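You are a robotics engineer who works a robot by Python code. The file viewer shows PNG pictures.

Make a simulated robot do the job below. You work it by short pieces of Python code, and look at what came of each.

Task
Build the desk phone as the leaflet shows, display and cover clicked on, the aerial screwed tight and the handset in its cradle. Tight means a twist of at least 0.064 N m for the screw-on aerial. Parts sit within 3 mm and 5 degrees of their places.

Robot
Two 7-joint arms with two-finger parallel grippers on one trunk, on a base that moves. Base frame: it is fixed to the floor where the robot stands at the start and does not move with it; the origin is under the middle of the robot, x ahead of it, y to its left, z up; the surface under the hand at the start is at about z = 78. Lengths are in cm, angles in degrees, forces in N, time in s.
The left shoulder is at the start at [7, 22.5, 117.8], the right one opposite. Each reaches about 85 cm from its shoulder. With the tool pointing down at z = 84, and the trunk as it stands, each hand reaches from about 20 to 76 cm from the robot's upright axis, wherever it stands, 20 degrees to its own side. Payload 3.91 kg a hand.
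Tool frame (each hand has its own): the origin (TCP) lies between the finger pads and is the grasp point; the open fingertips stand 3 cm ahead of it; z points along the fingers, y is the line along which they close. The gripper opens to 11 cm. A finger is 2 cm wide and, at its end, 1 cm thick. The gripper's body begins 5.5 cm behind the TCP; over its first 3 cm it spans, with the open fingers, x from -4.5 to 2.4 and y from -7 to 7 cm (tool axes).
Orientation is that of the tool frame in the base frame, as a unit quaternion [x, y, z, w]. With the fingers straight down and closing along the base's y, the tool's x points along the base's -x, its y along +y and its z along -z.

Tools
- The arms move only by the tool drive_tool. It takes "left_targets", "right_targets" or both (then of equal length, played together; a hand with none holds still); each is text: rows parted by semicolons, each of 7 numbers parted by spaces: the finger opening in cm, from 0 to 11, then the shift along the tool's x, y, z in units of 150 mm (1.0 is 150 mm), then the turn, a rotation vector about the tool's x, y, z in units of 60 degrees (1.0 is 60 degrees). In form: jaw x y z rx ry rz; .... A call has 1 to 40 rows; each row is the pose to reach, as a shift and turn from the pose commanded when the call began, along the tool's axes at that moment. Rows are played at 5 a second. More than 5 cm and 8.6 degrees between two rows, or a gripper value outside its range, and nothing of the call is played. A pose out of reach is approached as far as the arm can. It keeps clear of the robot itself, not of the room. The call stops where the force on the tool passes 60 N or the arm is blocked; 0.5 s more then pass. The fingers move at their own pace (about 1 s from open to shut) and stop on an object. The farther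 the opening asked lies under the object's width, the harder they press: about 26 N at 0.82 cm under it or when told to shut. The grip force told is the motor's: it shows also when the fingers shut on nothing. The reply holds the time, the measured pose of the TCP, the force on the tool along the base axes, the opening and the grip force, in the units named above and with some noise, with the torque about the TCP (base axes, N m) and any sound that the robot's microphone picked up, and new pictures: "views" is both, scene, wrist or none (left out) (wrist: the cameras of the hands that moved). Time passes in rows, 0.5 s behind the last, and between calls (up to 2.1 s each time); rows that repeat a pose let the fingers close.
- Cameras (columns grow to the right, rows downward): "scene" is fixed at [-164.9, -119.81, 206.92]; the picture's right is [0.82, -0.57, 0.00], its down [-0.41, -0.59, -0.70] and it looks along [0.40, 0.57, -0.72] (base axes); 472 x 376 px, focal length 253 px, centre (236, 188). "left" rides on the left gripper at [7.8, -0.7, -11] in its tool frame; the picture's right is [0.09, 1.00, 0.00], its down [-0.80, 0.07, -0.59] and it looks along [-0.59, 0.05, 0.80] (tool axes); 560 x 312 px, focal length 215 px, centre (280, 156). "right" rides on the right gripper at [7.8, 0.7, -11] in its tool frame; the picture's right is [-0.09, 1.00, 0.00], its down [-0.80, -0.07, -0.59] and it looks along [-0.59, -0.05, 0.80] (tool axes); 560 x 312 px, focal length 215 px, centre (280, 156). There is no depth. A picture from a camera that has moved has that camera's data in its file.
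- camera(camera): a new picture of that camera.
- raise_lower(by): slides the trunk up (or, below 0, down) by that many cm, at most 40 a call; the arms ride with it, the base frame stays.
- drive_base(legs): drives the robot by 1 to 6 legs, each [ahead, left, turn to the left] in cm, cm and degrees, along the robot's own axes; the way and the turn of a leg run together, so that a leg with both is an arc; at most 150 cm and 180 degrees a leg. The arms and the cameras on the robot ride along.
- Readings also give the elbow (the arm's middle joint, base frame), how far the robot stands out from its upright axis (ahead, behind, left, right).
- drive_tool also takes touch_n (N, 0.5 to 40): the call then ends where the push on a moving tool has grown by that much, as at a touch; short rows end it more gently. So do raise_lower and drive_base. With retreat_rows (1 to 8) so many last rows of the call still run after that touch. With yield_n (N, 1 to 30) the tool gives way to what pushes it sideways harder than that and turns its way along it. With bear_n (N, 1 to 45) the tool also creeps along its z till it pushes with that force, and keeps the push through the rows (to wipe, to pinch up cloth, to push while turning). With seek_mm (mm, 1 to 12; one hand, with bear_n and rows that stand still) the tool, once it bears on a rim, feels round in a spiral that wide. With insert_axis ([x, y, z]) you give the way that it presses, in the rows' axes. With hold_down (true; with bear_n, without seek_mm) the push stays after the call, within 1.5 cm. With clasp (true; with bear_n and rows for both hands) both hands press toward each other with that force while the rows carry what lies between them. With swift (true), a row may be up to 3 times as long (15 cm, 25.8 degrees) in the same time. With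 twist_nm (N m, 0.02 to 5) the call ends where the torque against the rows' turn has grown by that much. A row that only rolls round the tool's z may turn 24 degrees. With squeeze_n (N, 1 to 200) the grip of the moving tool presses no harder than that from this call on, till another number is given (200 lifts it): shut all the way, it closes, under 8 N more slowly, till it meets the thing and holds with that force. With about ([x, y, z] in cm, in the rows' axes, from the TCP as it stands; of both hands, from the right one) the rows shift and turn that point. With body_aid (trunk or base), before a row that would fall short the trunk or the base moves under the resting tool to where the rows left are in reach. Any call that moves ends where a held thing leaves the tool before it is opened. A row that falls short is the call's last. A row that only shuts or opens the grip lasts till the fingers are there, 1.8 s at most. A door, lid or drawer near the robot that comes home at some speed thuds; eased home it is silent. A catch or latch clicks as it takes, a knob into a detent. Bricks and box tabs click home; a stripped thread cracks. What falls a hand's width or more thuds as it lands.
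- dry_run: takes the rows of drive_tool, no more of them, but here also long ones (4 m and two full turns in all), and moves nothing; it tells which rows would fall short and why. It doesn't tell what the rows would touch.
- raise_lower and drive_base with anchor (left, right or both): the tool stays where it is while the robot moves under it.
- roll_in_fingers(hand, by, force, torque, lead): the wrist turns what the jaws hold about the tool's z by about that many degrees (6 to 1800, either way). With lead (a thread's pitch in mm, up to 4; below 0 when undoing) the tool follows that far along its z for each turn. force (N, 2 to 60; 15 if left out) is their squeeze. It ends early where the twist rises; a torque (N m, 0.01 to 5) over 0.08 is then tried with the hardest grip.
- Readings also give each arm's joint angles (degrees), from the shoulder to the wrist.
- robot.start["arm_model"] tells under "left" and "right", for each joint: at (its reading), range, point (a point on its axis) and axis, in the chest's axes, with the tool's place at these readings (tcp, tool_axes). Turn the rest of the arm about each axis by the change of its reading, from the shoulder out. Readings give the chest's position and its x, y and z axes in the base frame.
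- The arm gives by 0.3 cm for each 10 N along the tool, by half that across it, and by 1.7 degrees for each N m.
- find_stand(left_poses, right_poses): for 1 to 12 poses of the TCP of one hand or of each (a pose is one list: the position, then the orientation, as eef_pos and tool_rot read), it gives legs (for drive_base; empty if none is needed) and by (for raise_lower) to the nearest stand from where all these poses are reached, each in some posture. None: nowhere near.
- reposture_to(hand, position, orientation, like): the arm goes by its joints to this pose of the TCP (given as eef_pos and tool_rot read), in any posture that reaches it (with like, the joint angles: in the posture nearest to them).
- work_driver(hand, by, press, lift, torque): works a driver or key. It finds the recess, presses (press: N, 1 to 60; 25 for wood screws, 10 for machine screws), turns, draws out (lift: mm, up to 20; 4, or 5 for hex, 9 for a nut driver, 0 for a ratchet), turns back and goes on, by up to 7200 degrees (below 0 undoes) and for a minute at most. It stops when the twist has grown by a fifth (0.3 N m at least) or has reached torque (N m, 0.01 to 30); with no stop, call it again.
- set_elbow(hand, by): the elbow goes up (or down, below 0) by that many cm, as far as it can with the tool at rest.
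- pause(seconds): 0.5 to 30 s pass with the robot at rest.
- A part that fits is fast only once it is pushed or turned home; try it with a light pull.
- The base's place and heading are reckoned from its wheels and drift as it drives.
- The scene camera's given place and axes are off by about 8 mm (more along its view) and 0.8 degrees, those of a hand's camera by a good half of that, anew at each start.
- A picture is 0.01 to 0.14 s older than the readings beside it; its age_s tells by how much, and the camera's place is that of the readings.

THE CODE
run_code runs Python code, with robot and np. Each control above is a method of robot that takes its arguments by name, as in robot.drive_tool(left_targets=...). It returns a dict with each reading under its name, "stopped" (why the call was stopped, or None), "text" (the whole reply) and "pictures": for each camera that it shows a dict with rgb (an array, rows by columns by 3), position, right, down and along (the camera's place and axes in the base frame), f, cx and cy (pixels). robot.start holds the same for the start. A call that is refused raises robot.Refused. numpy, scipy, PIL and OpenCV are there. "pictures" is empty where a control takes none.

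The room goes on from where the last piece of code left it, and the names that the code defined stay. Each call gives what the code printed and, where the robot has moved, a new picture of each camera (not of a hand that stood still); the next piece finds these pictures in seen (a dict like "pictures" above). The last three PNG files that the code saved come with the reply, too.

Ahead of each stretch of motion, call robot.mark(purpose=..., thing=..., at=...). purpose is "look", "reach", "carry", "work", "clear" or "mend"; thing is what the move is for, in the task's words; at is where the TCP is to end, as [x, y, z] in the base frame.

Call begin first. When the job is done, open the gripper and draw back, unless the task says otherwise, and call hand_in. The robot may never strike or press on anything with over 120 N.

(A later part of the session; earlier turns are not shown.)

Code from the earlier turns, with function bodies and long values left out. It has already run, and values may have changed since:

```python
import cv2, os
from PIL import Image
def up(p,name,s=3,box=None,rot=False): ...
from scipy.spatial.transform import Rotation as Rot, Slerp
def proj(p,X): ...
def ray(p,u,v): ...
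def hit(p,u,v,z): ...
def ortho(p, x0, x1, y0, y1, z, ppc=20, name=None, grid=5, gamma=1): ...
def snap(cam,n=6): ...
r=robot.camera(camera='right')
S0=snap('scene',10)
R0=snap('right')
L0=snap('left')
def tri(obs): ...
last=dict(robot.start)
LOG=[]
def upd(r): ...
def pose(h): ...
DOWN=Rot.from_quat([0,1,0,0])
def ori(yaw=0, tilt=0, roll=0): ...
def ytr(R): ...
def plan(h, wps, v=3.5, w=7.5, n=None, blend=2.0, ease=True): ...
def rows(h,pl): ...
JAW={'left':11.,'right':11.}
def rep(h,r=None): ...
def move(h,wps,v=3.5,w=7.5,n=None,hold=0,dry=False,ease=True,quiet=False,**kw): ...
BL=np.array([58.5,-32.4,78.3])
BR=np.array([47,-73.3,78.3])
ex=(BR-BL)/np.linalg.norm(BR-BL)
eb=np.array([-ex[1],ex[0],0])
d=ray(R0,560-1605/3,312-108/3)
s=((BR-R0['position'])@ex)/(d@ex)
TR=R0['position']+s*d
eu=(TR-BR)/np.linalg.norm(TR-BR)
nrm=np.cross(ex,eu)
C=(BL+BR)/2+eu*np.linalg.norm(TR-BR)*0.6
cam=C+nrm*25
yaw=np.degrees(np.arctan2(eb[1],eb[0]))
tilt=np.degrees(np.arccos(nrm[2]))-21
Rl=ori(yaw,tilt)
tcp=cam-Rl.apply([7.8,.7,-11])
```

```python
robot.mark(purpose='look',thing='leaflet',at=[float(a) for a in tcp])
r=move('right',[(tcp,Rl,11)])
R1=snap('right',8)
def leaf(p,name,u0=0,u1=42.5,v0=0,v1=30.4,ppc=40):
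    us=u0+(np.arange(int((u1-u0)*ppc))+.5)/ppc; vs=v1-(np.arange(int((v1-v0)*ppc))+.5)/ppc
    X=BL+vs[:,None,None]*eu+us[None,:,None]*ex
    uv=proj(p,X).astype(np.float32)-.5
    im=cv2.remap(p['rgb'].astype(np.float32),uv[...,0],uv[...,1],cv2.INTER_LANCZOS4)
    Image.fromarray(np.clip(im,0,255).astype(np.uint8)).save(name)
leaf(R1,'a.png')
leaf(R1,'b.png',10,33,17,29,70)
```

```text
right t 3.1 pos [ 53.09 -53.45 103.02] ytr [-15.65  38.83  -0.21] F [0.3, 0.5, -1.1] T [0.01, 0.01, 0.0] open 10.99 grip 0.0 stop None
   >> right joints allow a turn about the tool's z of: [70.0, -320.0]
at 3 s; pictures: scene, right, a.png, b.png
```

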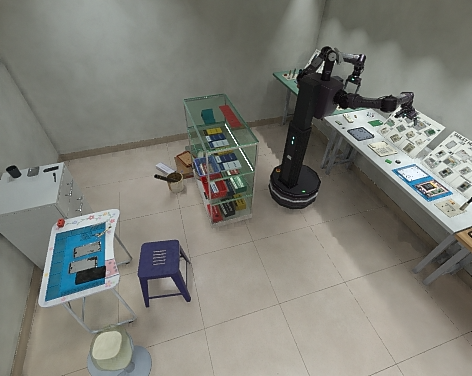

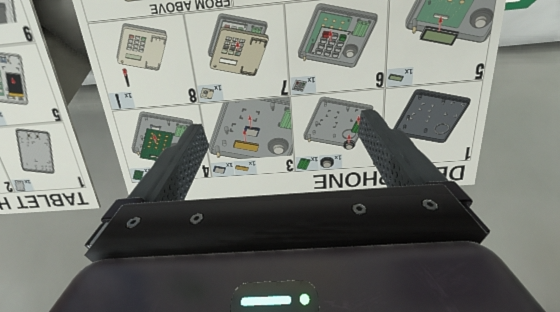

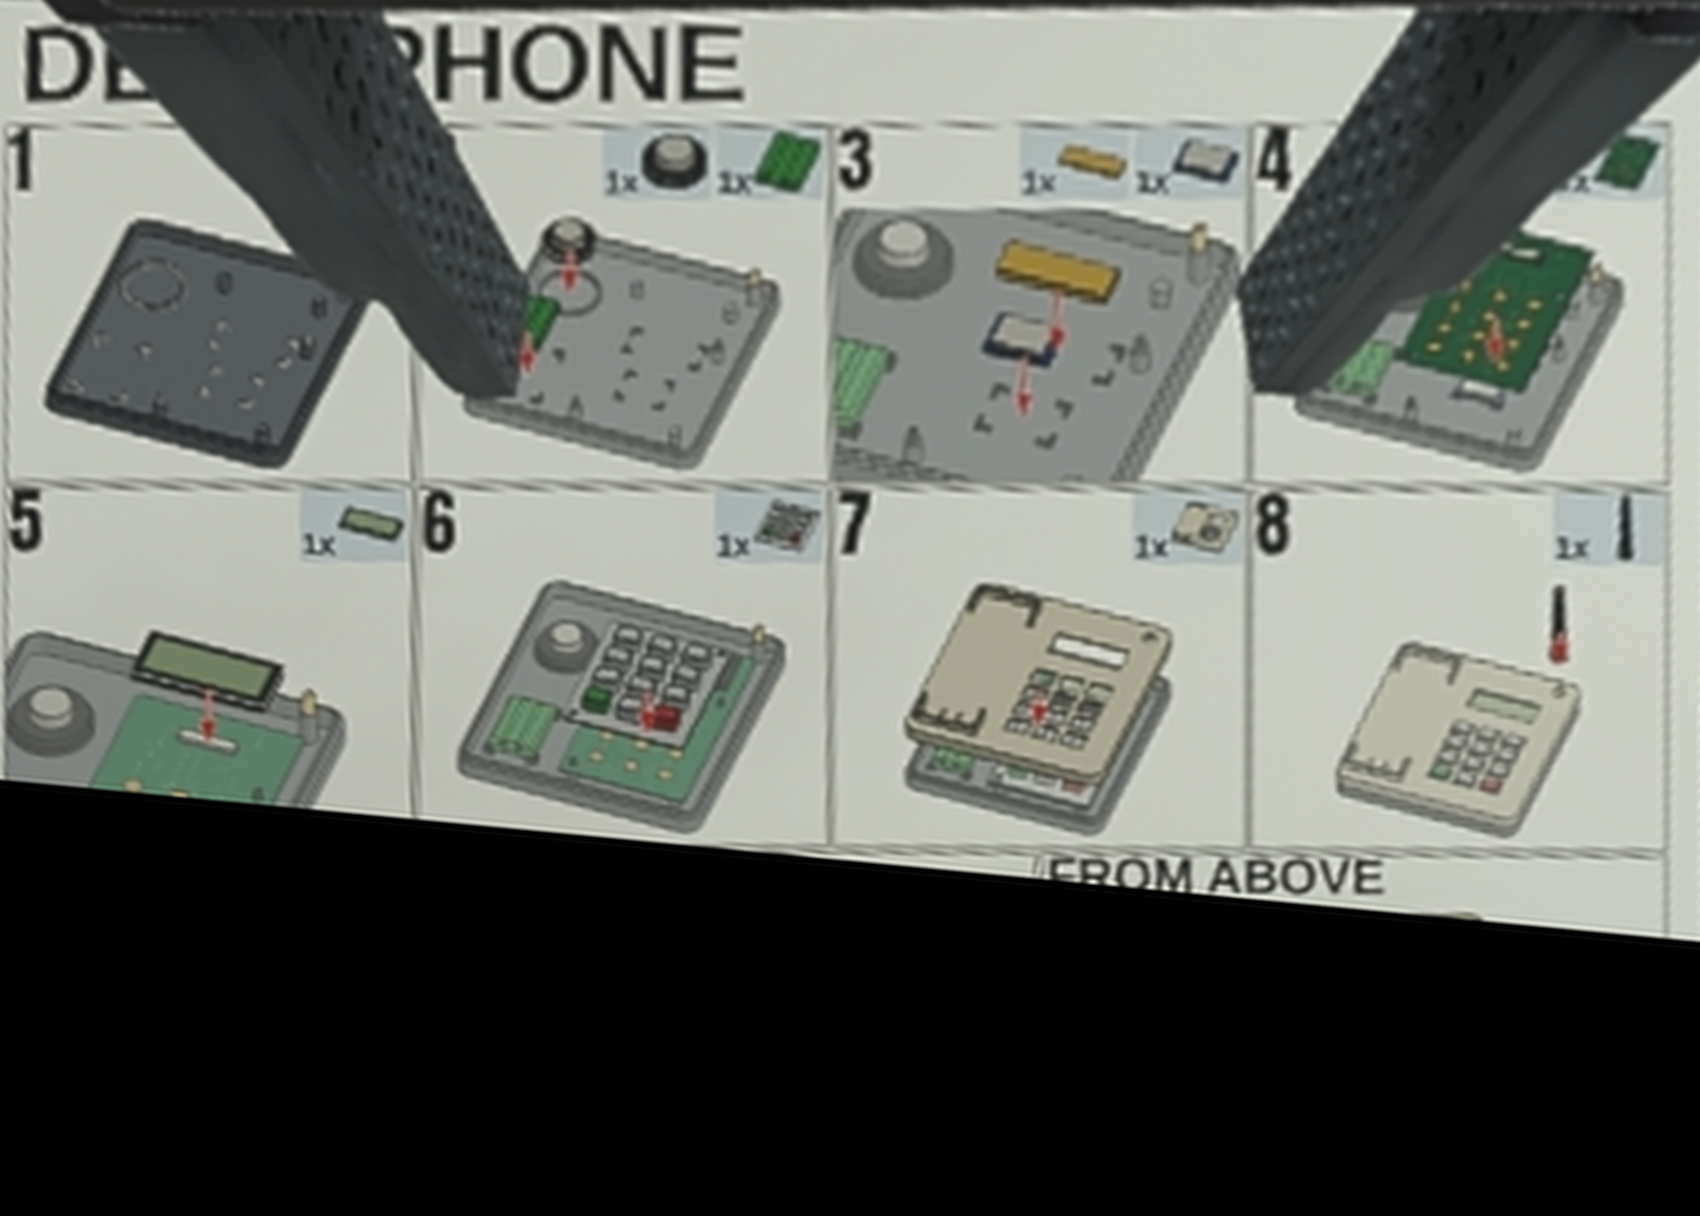

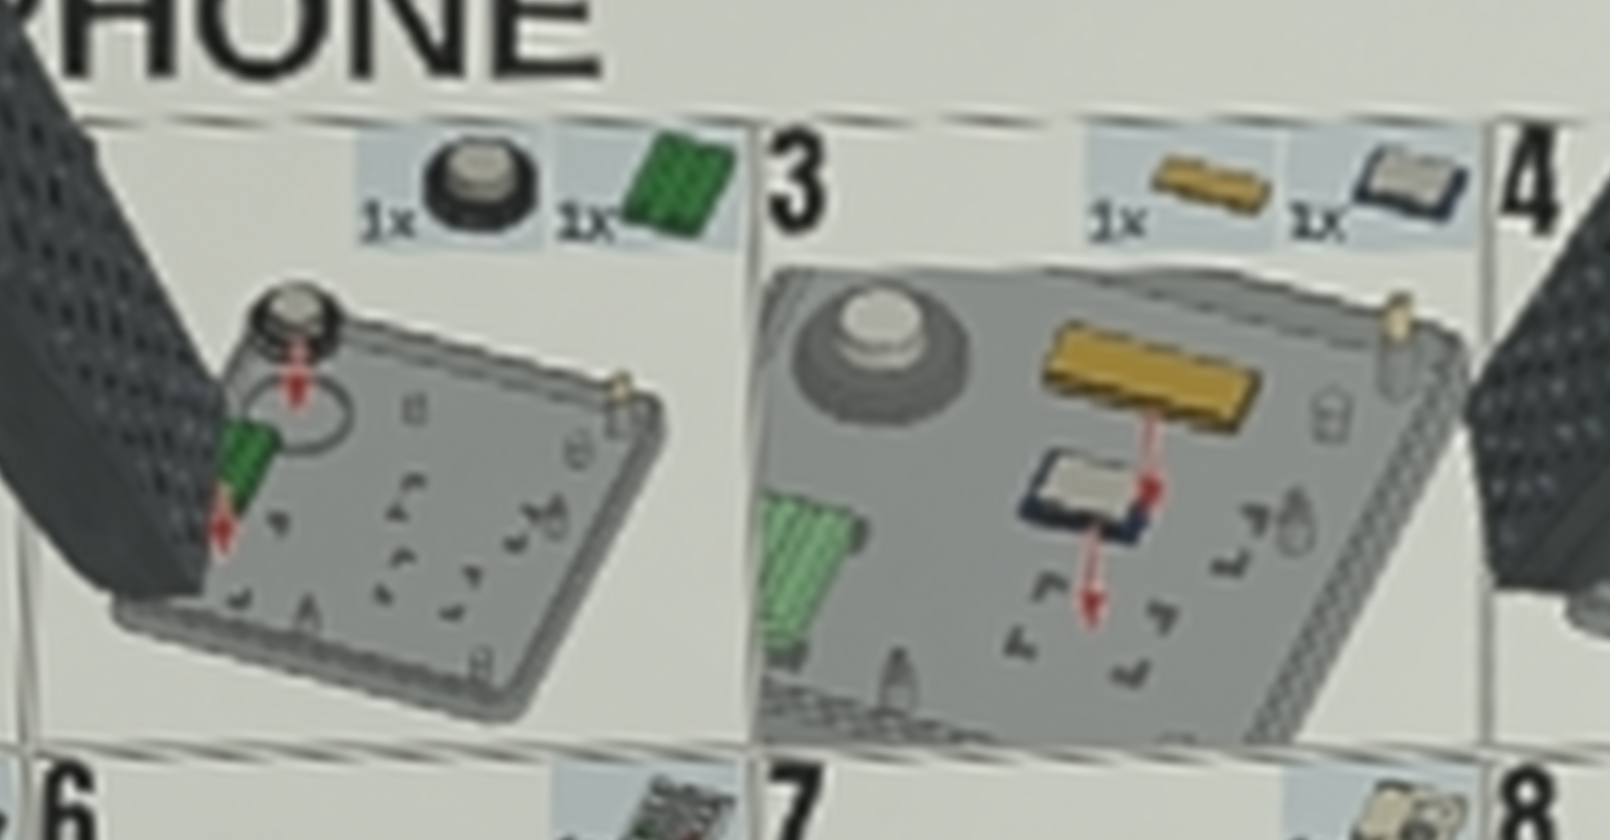

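```python
ps=[robot.camera(camera='right')['pictures']['right'] for _ in range(4)]
print([p['position'] for p in ps],[p['along'].tolist() for p in ps])
V={'right':[],'left':[]}
def view(h,n=8):
    p=snap(h,n); p['tcp'],p['R']=pose(h); p['open']=last[h+'_opening']; p['hand']=h
    p['joints']=last[h+'_joint angles'];p['base']=last['robot x, y, heading']
    V[h].append(p); return p
for p,h in((R0,'right'),(L0,'left')):
    p['tcp']=np.array(robot.start[h+'_eef_pos']);p['R']=Rot.from_quat(robot.start[h+'_tool_rot']);p['open']=robot.start[h+'_opening'];p['hand']=h;V[h].append(p)
R1['tcp'],R1['R']=pose('right');R1['open']=10.99;R1['hand']='right';V['right'].append(R1)
for p in V['right']+V['left']:
    print(p['R'].inv().apply(p['position']-p['tcp']),np.round(p['R'].inv().apply([p['right'],p['down'],p['along']]),4).tolist())
tg=[32.4,-68.3,90]
move('right',[(tg,ori(-15.7),4.5)],dry=True)
robot.mark(purpose='reach',thing='speaker',at=[32.4,-68.3,82])
r=move('right',[(tg,ori(-15.7),4.5)])
print(r['text'])
R2=view('right')
up(R2,'a.png',3,rot=True)
ortho(R2,20,50,-85,-40,78.3,30,'b.png')
```

```text
[array([ 40.82, -49.27, 106.66]), array([ 40.82, -49.27, 106.66]), array([ 40.82, -49.27, 106.66]), array([ 40.82, -49.27, 106.66])] [[0.9142, -0.315, -0.2552], [0.9142, -0.315, -0.2552], [0.9142, -0.315, -0.2552], [0.9142, -0.315, -0.2552]]
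[  7.71   0.65 -11.06] [[-0.0878, 0.9961, -0.0017], [-0.801, -0.0716, -0.5943], [-0.5921, -0.0508, 0.8042]]
[  7.8    0.67 -10.95] [[-0.0898, 0.9959, 0.0005], [-0.8011, -0.0718, -0.5943], [-0.5919, -0.0537, 0.8043]]
[  7.93  -0.72 -11.12] [[0.0874, 0.9961, 0.0008], [-0.801, 0.0707, -0.5945], [-0.5923, 0.0513, 0.804]]
10 every row is in reach
right t 5.8 pos [ 32.28 -68.52  89.85] ytr [-15.51   0.11   0.02] F [0.5, 0.6, -0.4] T [-0.04, 0.01, -0.02] open 4.43 grip 0.2 stop None
   >> right joints allow a turn about the tool's z of: [90.0, -340.0]
t: 5.8
left_eef_pos: [52.65, 2.98, 106.81]
left_tool_rot: [0.0, 1.0, 0.001, -0.001]
left_force: [0.1, 0.2, 0.6]
left_ft_torque: [0.01, 0.03, 0.0]
left_opening: 10.98
left_grip_force: 0.1
left_joint angles: [123.2, 8.4, -111.1, 75.8, -83.8, 35.4, 153.1]
left_elbow: [32.36, 24.99, 133.53]
right_eef_pos: [32.28, -68.52, 89.85]
right_tool_rot: [0.135, 0.991, 0.0, 0.001]
right_force: [0.5, 0.6, -0.4]
right_ft_torque: [-0.04, 0.01, -0.02]
right_opening: 4.43
right_grip_force: 0.2
right_joint angles: [-8.2, 110.5, -27.1, 73.5, -60.2, 29.2, 93.6]
right_elbow: [10.22, -51.02, 126.93]
right joints allow a turn about the tool's z of: [90.0, -340.0]
trunk travel left (down, up): [-67.3, 26.7]
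robot x, y, heading: [-0.03, -0.35, -0.0]
stands out: [57.8, 26.5, 32.2, 74.5]
chest position: [0.44, -0.39, 117.69]
chest axes: [[1.0, 0.0, -0.0036], [0.0, 1.0, 0.0027], [0.0036, -0.0027, 1.0]]
at 6 s; pictures: scene, right, a.png, b.png
```

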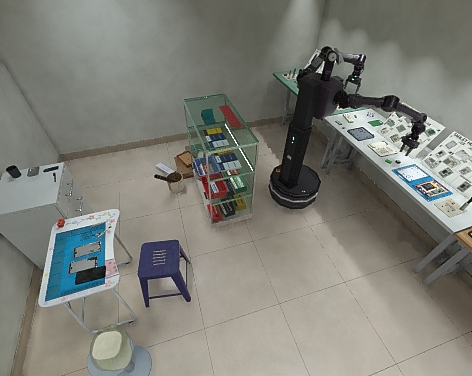

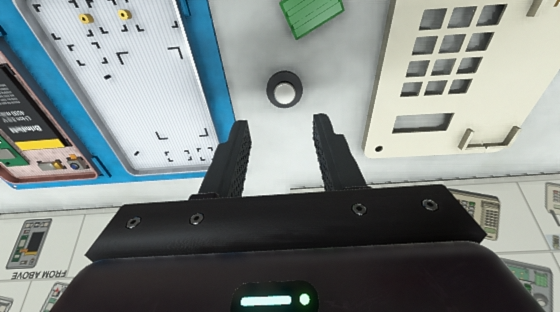

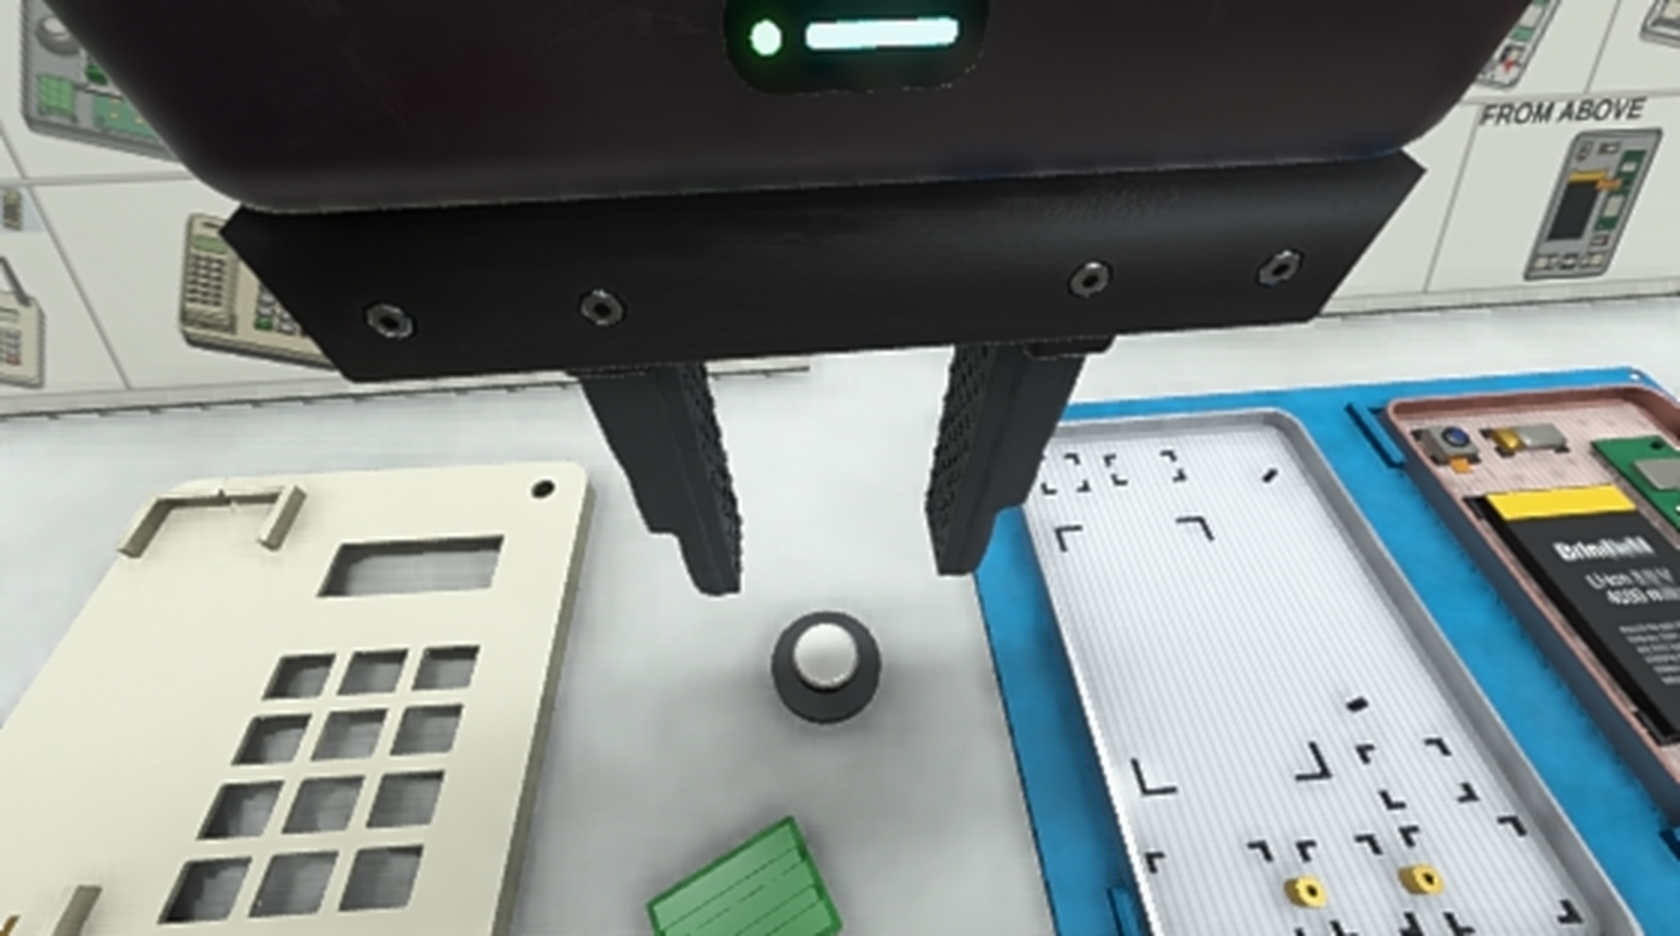

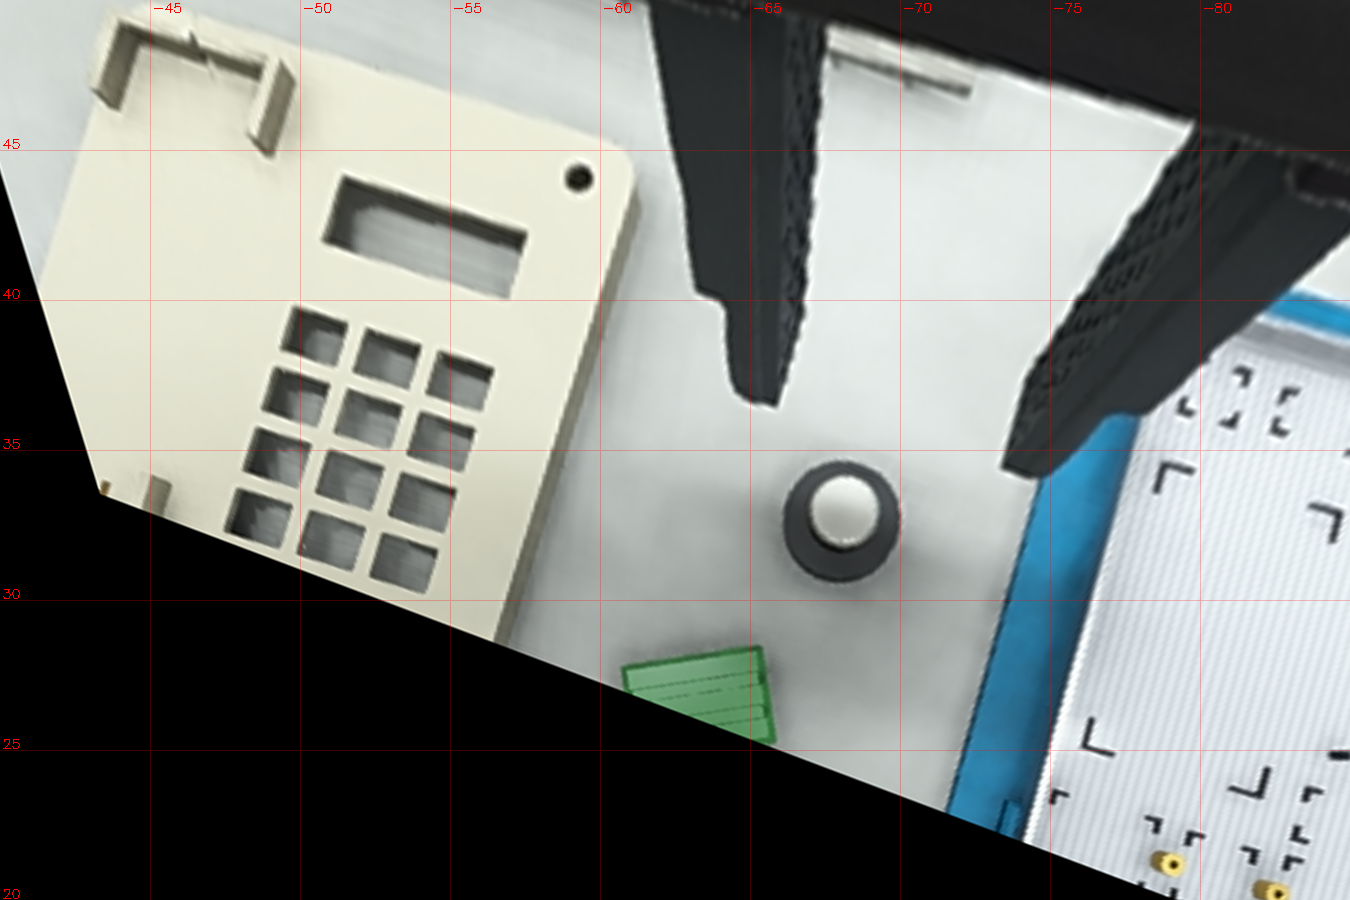

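```python
for p in V['right']+V['left']:
    print(p['R'].inv().apply(p['position']-p['tcp']))
print(r['pictures'].keys(), seen['right']['position'],R2['position'])
print(robot.camera(camera='left')['pictures']['left']['position'],L0['position'])
def zoom(p,u0,v0,u1,v1,s=12,name=None,gamma=1,pts=None,step=5,lines=None,norm=False):
    a=np.asarray(p['rgb']).astype(np.float32)
    W=int((u1-u0)*s);H=int((v1-v0)*s)
    U,Vv=np.meshgrid(u0+(np.arange(W)+.5)/s-.5,v0+(np.arange(H)+.5)/s-.5)
    im=cv2.remap(a,U.astype(np.float32),Vv.astype(np.float32),cv2.INTER_CUBIC)
    if norm:
        lo,hi=norm if isinstance(norm,tuple) else np.percentile(im,[.5,99.5]); im=(im-lo)/(hi-lo)*255
    im=(255*(np.clip(im,0,255)/255)**gamma).astype(np.uint8)
    for u in range(int(np.ceil(u0/step)*step),int(u1),step):
        c=int((u-u0)*s);cv2.line(im,(c,0),(c,6),(255,0,0),1)
        if u%(2*step)==0: cv2.putText(im,str(u),(c-12,18),0,.4,(255,0,0),1)
        for v in range(int(np.ceil(v0/step)*step),int(v1),step):
            cv2.circle(im,(c,int((v-v0)*s)),1,(255,60,60),-1)
    for v in range(int(np.ceil(v0/step)*step),int(v1),step):
        c=int((v-v0)*s);cv2.line(im,(0,c),(6,c),(255,0,0),1)
        if v%(2*step)==0: cv2.putText(im,str(v),(8,c+4),0,.4,(255,0,0),1)
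    if pts is not None:
        for u,v in pts: cv2.drawMarker(im,(int((u-u0)*s),int((v-v0)*s)),(255,0,255),cv2.MARKER_CROSS,11,1)
    if lines is not None:
        cols=[(255,0,255),(0,255,255),(255,160,0),(0,255,0)]
        for i,L in enumerate(lines):
            col=cols[0]
            if isinstance(L,tuple): L,ci=L; col=cols[ci]
            cv2.polylines(im,[np.round((np.array(L)-[u0,v0])*s*16).astype(np.int32)],False,col,1,cv2.LINE_AA,4)
    if name: Image.fromarray(im).save(name)
    return im
def save(im,n): Image.fromarray(im).save(n)
save(np.vstack([np.hstack([zoom(R0,165,110,225,160,12,gamma=.5),zoom(R0,345,95,405,145,12,gamma=.5)]),np.hstack([zoom(R2,205,110,265,160,12,gamma=.5),zoom(R2,295,105,355,155,12,gamma=.5)])]),'a.png')
save(np.hstack([zoom(L0,155,100,215,150,12,gamma=.5),zoom(L0,345,115,405,165,12,gamma=.5)]),'b.png')
```

```text
[  7.71   0.65 -11.06]
[  7.8    0.67 -10.95]
[  7.9    0.78 -11.16]
[  7.93  -0.72 -11.12]
dict_keys([]) [ 24.85 -65.65 100.99] [ 24.85 -65.65 100.99]
[ 44.72   2.23 117.93] [ 44.7    2.24 117.93]
at 6 s; pictures: a.png, b.png
```

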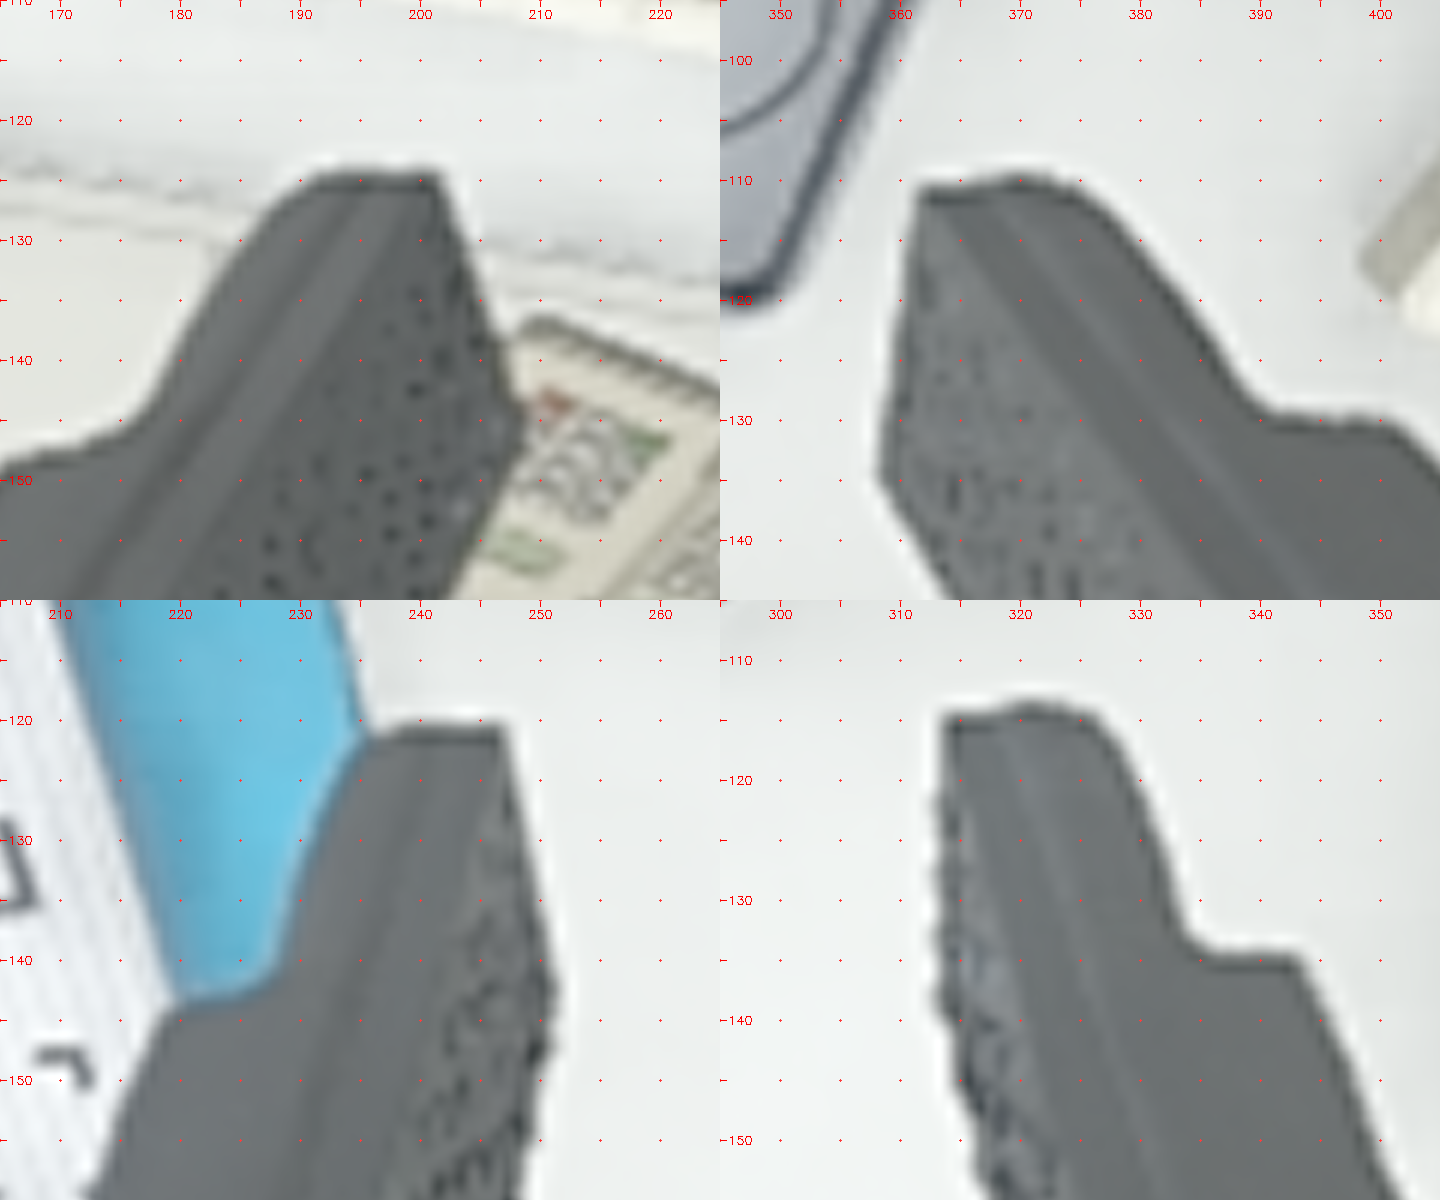

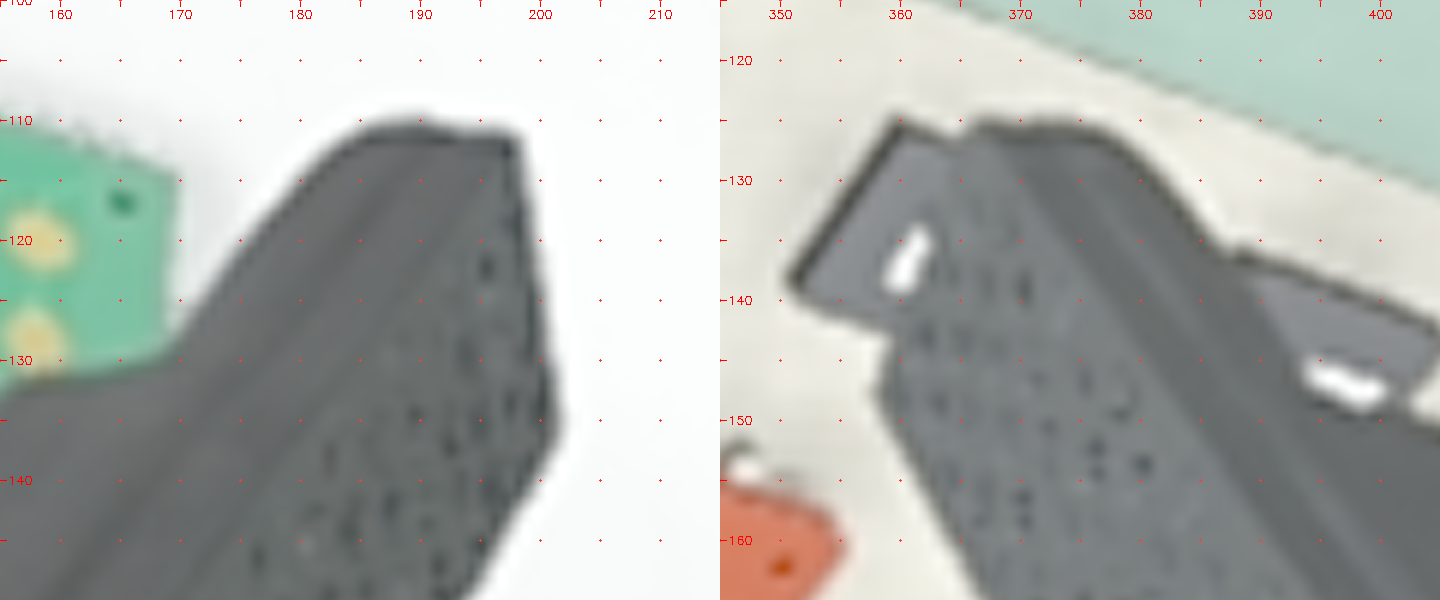

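```python
save(np.vstack([np.hstack([zoom(R0,u-12,v-12,u+12,v+12,15,gamma=.6) for u,v in[(133,222),(196,219),(360,209),(430,205)]]),
np.hstack([zoom(L0,u-12,v-12,u+12,v+12,15,gamma=.6) for u,v in[(121,216),(201,220),(384,230),(454,234)]])]),'a.png')
zoom(R0,125,0,250,120,11,'b.png')
zoom(R2,360,0,540,160,8,'c.png')
```

```text
at 6 s; pictures: a.png, b.png, c.png
```

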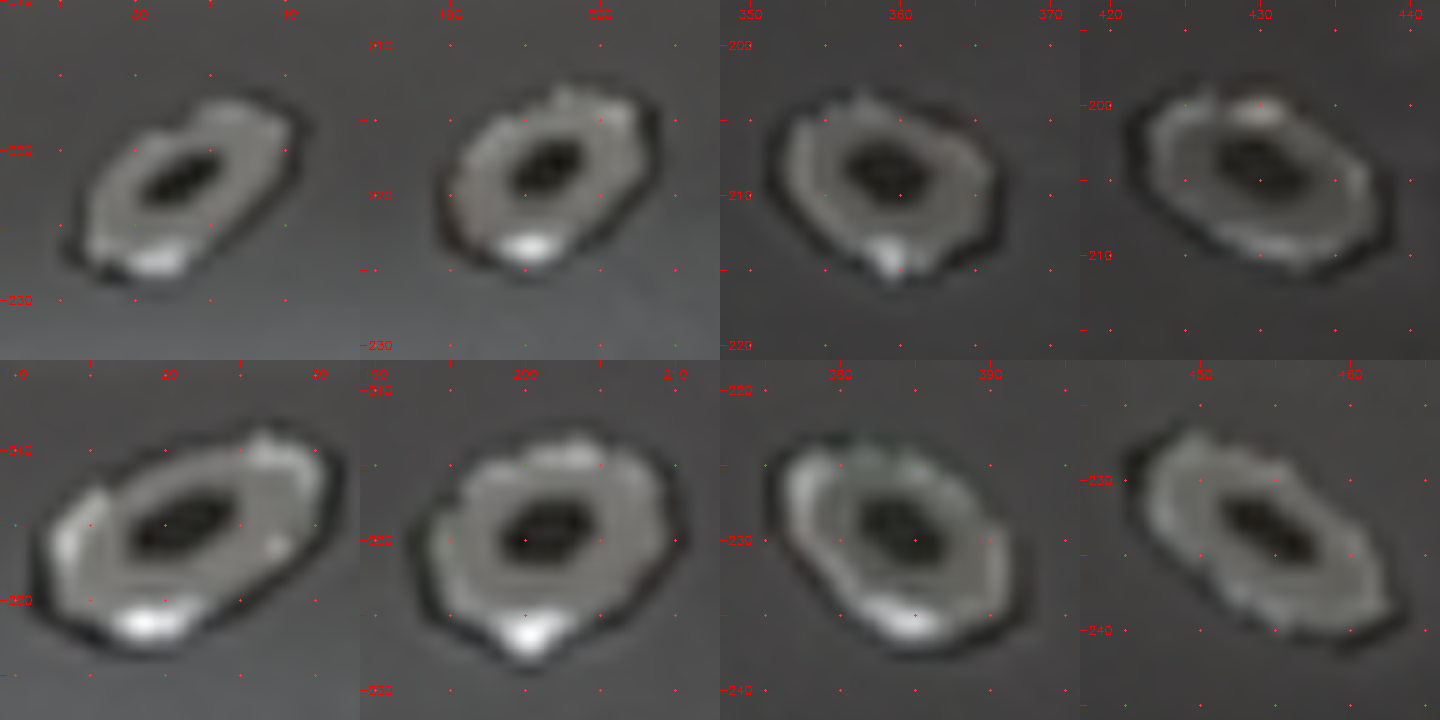

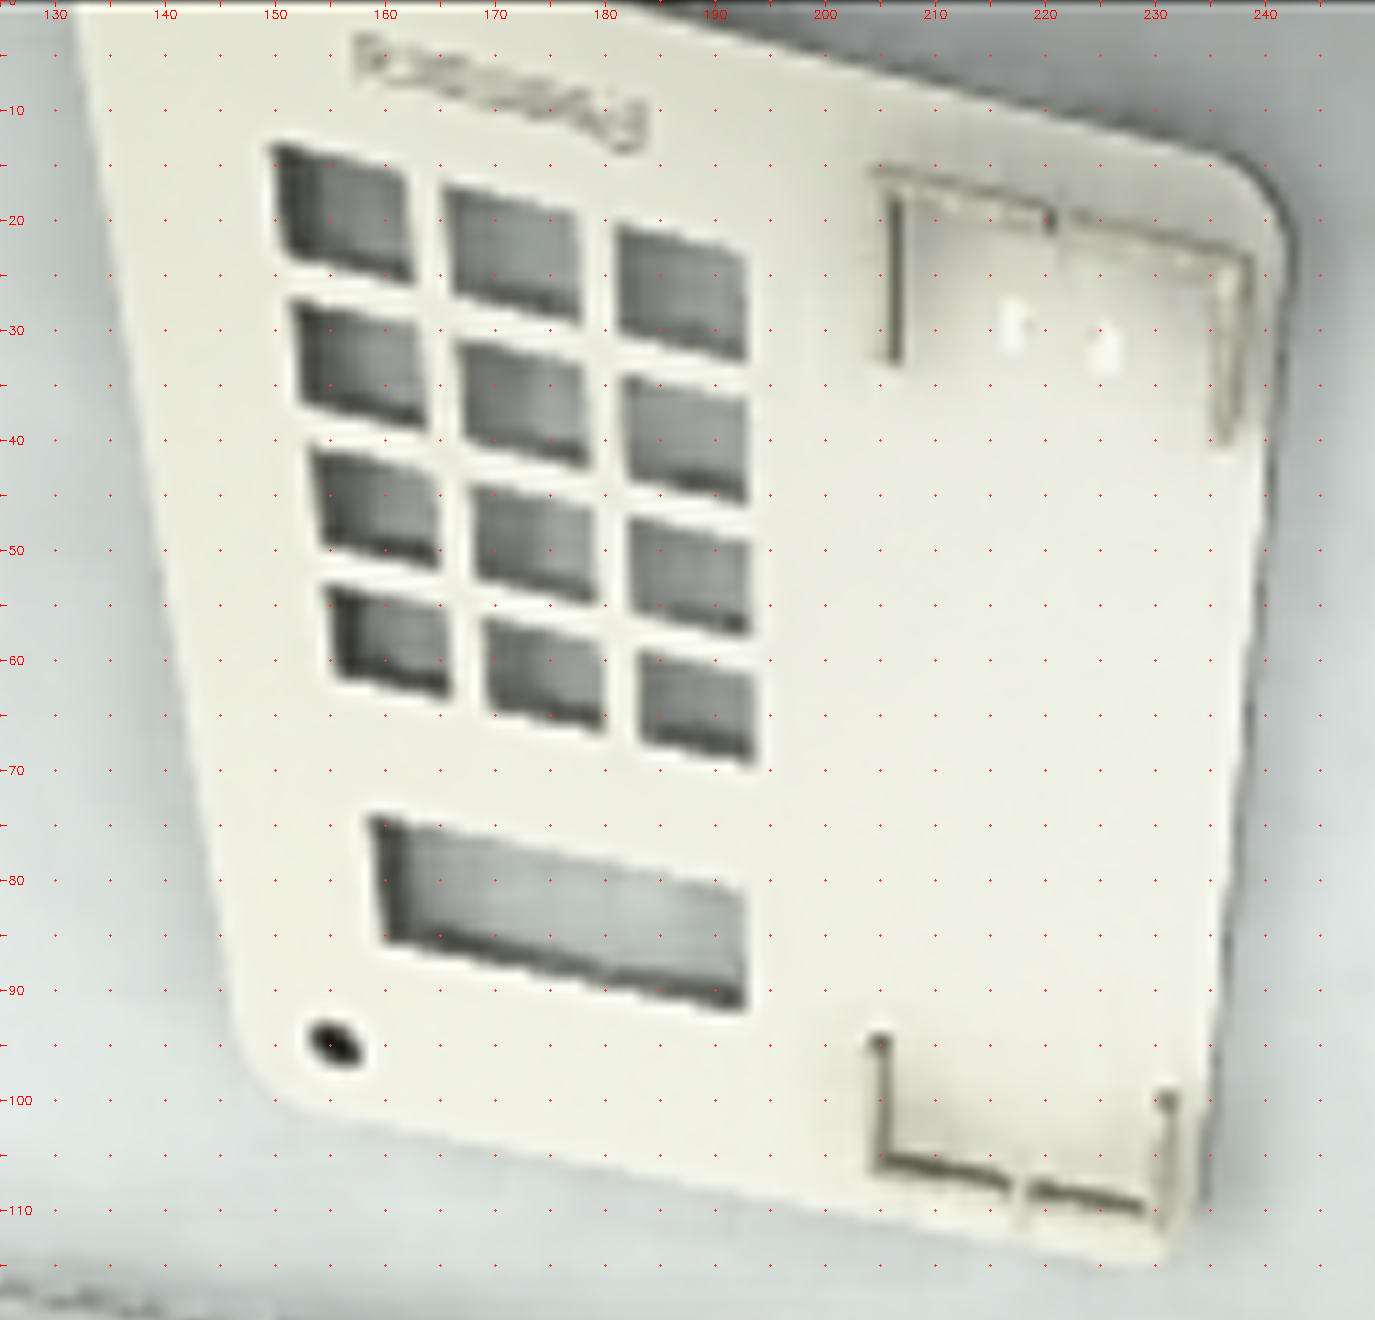

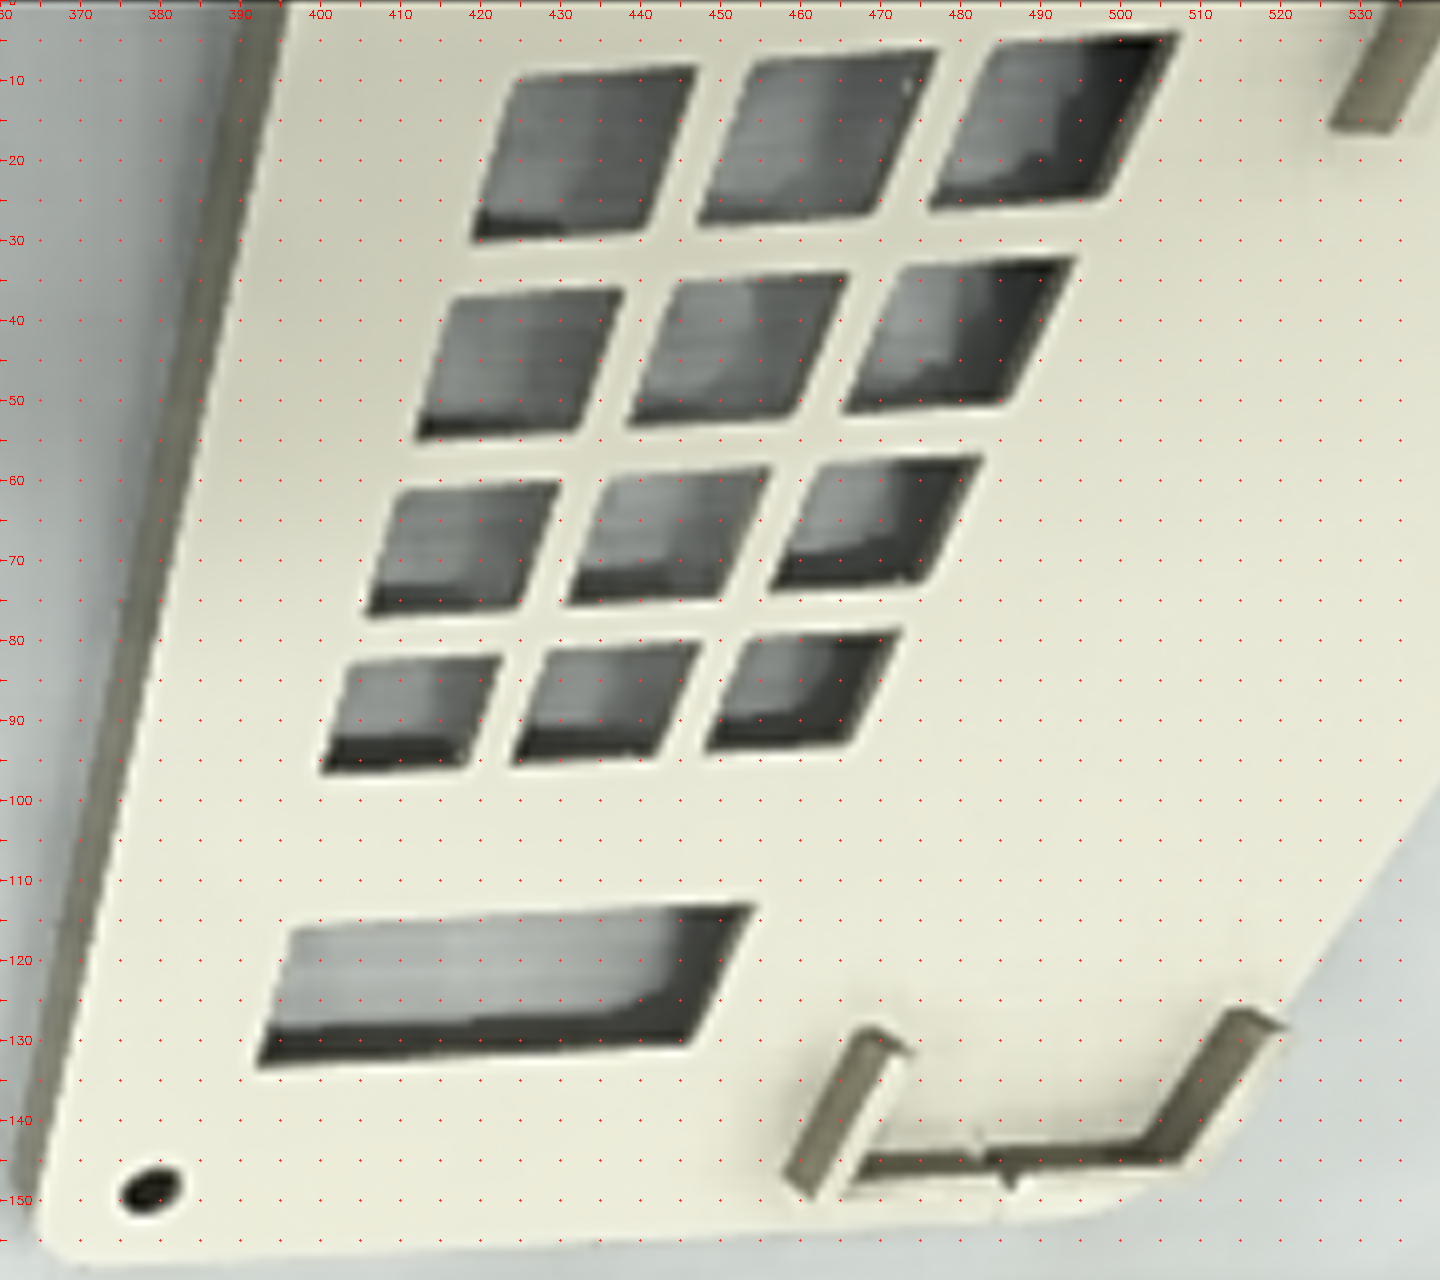

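```python
from scipy.optimize import least_squares
def orth(M):
    U,_,Vt=np.linalg.svd(np.array(M));return U@Vt
MN={'right':(np.array([7.8,.7,-11]),orth([[-0.0880,0.9961,0],[-0.8010,-0.0708,-0.5944],[-0.5921,-0.0523,0.8042]])),
    'left':(np.array([7.8,-.7,-11]),orth([[0.0880,0.9961,0],[-0.8010,0.0708,-0.5944],[-0.5921,0.0523,0.8042]]))}
CAL={'right':np.zeros(6),'left':np.zeros(6)}
def raw(p):
    if 'raw' not in p:
        p['raw']=(np.array(p['position']),orth([p['right'],p['down'],p['along']]))
        t,M=MN[p['hand']]
        Rt=p['raw'][1].T@M
        p['Rc']=Rot.from_matrix(Rt);p['tc']=p['raw'][0]-Rt@t
    return p
def toolcam(h,c=None):
    c=CAL[h] if c is None else c
    t,M=MN[h];M2=Rot.from_rotvec(np.radians(c[3:])).apply(M)
    return dict(position=t+c[:3],right=M2[0],down=M2[1],along=M2[2],f=214.8,cx=280.,cy=156.)
USE='cam'
def wcam(p,c=None,d=None):
    raw(p);tc=toolcam(p['hand'],c)
    t=p['tc'] if USE=='cam' else p['tcp'];R=p['Rc']
    if d is not None: t=t+d[:3];R=Rot.from_rotvec(np.radians(d[3:]))*R
    M=R.as_matrix()
    return dict(position=t+M@tc['position'],right=M@tc['right'],down=M@tc['down'],along=M@tc['along'],f=214.8,cx=280.,cy=156.)
def recal():
    for h in V:
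        for p in V[h]: p.update(wcam(p))
_view=view
def view(h,n=8):
    p=_view(h,n);p.update(wcam(p));p['id']=len(V[h])-1
    print('view',h,p['id'],'tc',p['tc'],'ytr',ytr(p['Rc']),'tc-read',p['tc']-p['tcp']);return p
TIP=[('right',1,-1,10.99,201.8,124.3),('right',-1,-1,10.99,208.9,146.3),('right',1,1,10.99,361.6,110.4),('right',-1,1,10.99,358.0,135.0),
('right',1,-1,4.43,247.0,120.2),('right',-1,-1,4.43,251.7,143.0),('right',1,1,4.43,313.4,114.3),('right',-1,1,4.43,313.0,138.3),
('left',1,-1,10.98,198.3,110.9),('left',-1,-1,10.98,202.0,136.0),('left',1,1,10.98,365.3,125.3),('left',-1,1,10.98,357.9,148.3)]
SCR={'right':[((133.0,222.0),(430.2,204.3)),((196.5,218.2),(359.2,208.7))],'left':[((120.9,215.2),(454.6,233.5)),((201.5,219.6),(384.2,229.7))]}
PTS=[] # (group, [(view,u,v)...])
for a,b in [((149.4,12.8),(424.3,9.5)),((193.0,22.9),(507.9,3.7)),((155.3,61.6),(399.8,96.9)),((193.9,69.8),(466.3,93.1)),((158.3,73.9),(396.2,116.0)),((192.8,80.7),(454.8,112.8)),((159.8,85.8),(391.7,133.8)),((193.0,92.2),(446.3,130.6)),((155.5,95.0),(378.9,148.8))]:
    PTS.append(('cover',[(R0,*a),(R2,*b)]))
def bundle(sp=.04,sr=.04,verbose=True):
    vs=[]
    for g,o in PTS:
        for p,_,_ in o:
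            if not any(p is q for q in vs): vs.append(p)
    vi={id(p):i for i,p in enumerate(vs)}
    X0=np.array([tri([(wcam(p),u,v) for p,u,v in o])[0] for g,o in PTS])
    x0=np.r_[CAL['right'],CAL['left'],1.0,3.0,0,np.tile([2.4,5,-5,2.4,3,-5],2),np.zeros(6*len(vs)),X0.ravel()]
    def f(x,show=False):
        c={'right':x[:6],'left':x[6:12]};w,zt,dy=x[12:15];sc=x[15:27].reshape(2,2,3)
        D=x[27:27+6*len(vs)].reshape(-1,6);X=x[27+6*len(vs):].reshape(-1,3)
        res=[x[:12]/.3,[(w-1)/.1,(zt-3)/.05,dy/.03],(sc[:,:,0].ravel()-2.4)/.5,(D/([sp]*3+[sr]*3)).ravel()]
        tcs={h:toolcam(h,c[h]) for h in c}
        a=[(proj(tcs[h],[sx*w,sy*(o/2+dy),zt])-[u,v])/([.3,.3] if sx>0 else [.3,.7]) for h,sx,sy,o,u,v in TIP]
        b=[(proj(tcs[h],sc[i,j]*[1,s,1])-SCR[h][j][k])/.3 for i,h in enumerate(['right','left']) for j in range(2) for k,s in enumerate([-1,1])]
        cams=[wcam(p,c[p['hand']],D[i]) for i,p in enumerate(vs)]
        e=[(proj(cams[vi[id(p)]],X[i])-[u,v])/.3 for i,(g,o) in enumerate(PTS) for p,u,v in o]
        for g in set(g for g,_ in PTS if g):
            z=X[[i for i,(gg,_) in enumerate(PTS) if gg==g],2];res.append((z-z.mean())/.01)
        if show:
            print('cal',c,w,zt,dy);print('rms tip,scr,pts px',[.3*np.sqrt(np.mean(np.square(q))) for q in(a,b,e)]);print('D',D);print(X)
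        return np.concatenate([np.ravel(q) for q in res+a+b+e])
    s=least_squares(f,x0);print('cost',s.cost)
    if verbose:f(s.x,True)
    CAL['right']=s.x[:6];CAL['left']=s.x[6:12];recal()
    return s.x[27+6*len(vs):].reshape(-1,3)
for p in V['right']+V['left']: raw(p)
USE='read';bundle()
USE='cam';X=bundle()
save(np.hstack([zoom(R0,60,15,110,65,14),zoom(R2,260,65,310,115,14)]),'a.png')
```

```text
cost 24.965070809634778
cal {'right': array([-0.13, -0.13,  0.4 , -0.12, -0.18,  0.05]), 'left': array([-0.48, -0.16,  1.02, -0.06,  0.1 , -0.17])} 0.946565041603497 2.960441794826788 0.08194247934093091
rms tip,scr,pts px [np.float64(0.2567522050144522), np.float64(0.04509263900246143), np.float64(0.10917048704666468)]
D [[ 0.03 -0.01  0.01 -0.   -0.01  0.01]
 [-0.03  0.01 -0.01  0.    0.01  0.01]]
[[ 30.12 -55.    78.95]
 [ 32.11 -48.59  78.95]
 [ 37.28 -57.21  78.95]
 [ 39.29 -50.79  78.95]
 [ 39.43 -57.65  78.95]
 [ 41.27 -51.68  78.95]
 [ 41.61 -58.27  78.95]
 [ 43.41 -52.36  78.95]
 [ 43.28 -59.86  78.95]]
cost 23.391612891758683
cal {'right': array([-0.17, -0.11,  0.38, -0.08, -0.02,  0.15]), 'left': array([-0.48, -0.16,  1.02, -0.06,  0.1 , -0.17])} 0.945651951620571 2.9611270984628377 0.08190753573393186
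rms tip,scr,pts px [np.float64(0.24449654270397025), np.float64(0.058856194161874376), np.float64(0.1066607897941245)]
D [[ 0. -0.  0.  0. -0. -0.]
 [-0.  0. -0.  0.  0.  0.]]
[[ 30.05 -54.93  79.17]
 [ 32.06 -48.55  79.16]
 [ 37.19 -57.16  79.17]
 [ 39.2  -50.77  79.16]
 [ 39.33 -57.61  79.16]
 [ 41.17 -51.66  79.16]
 [ 41.5  -58.23  79.17]
 [ 43.3  -52.34  79.16]
 [ 43.16 -59.82  79.16]]
at 6 s; pictures: a.png
```

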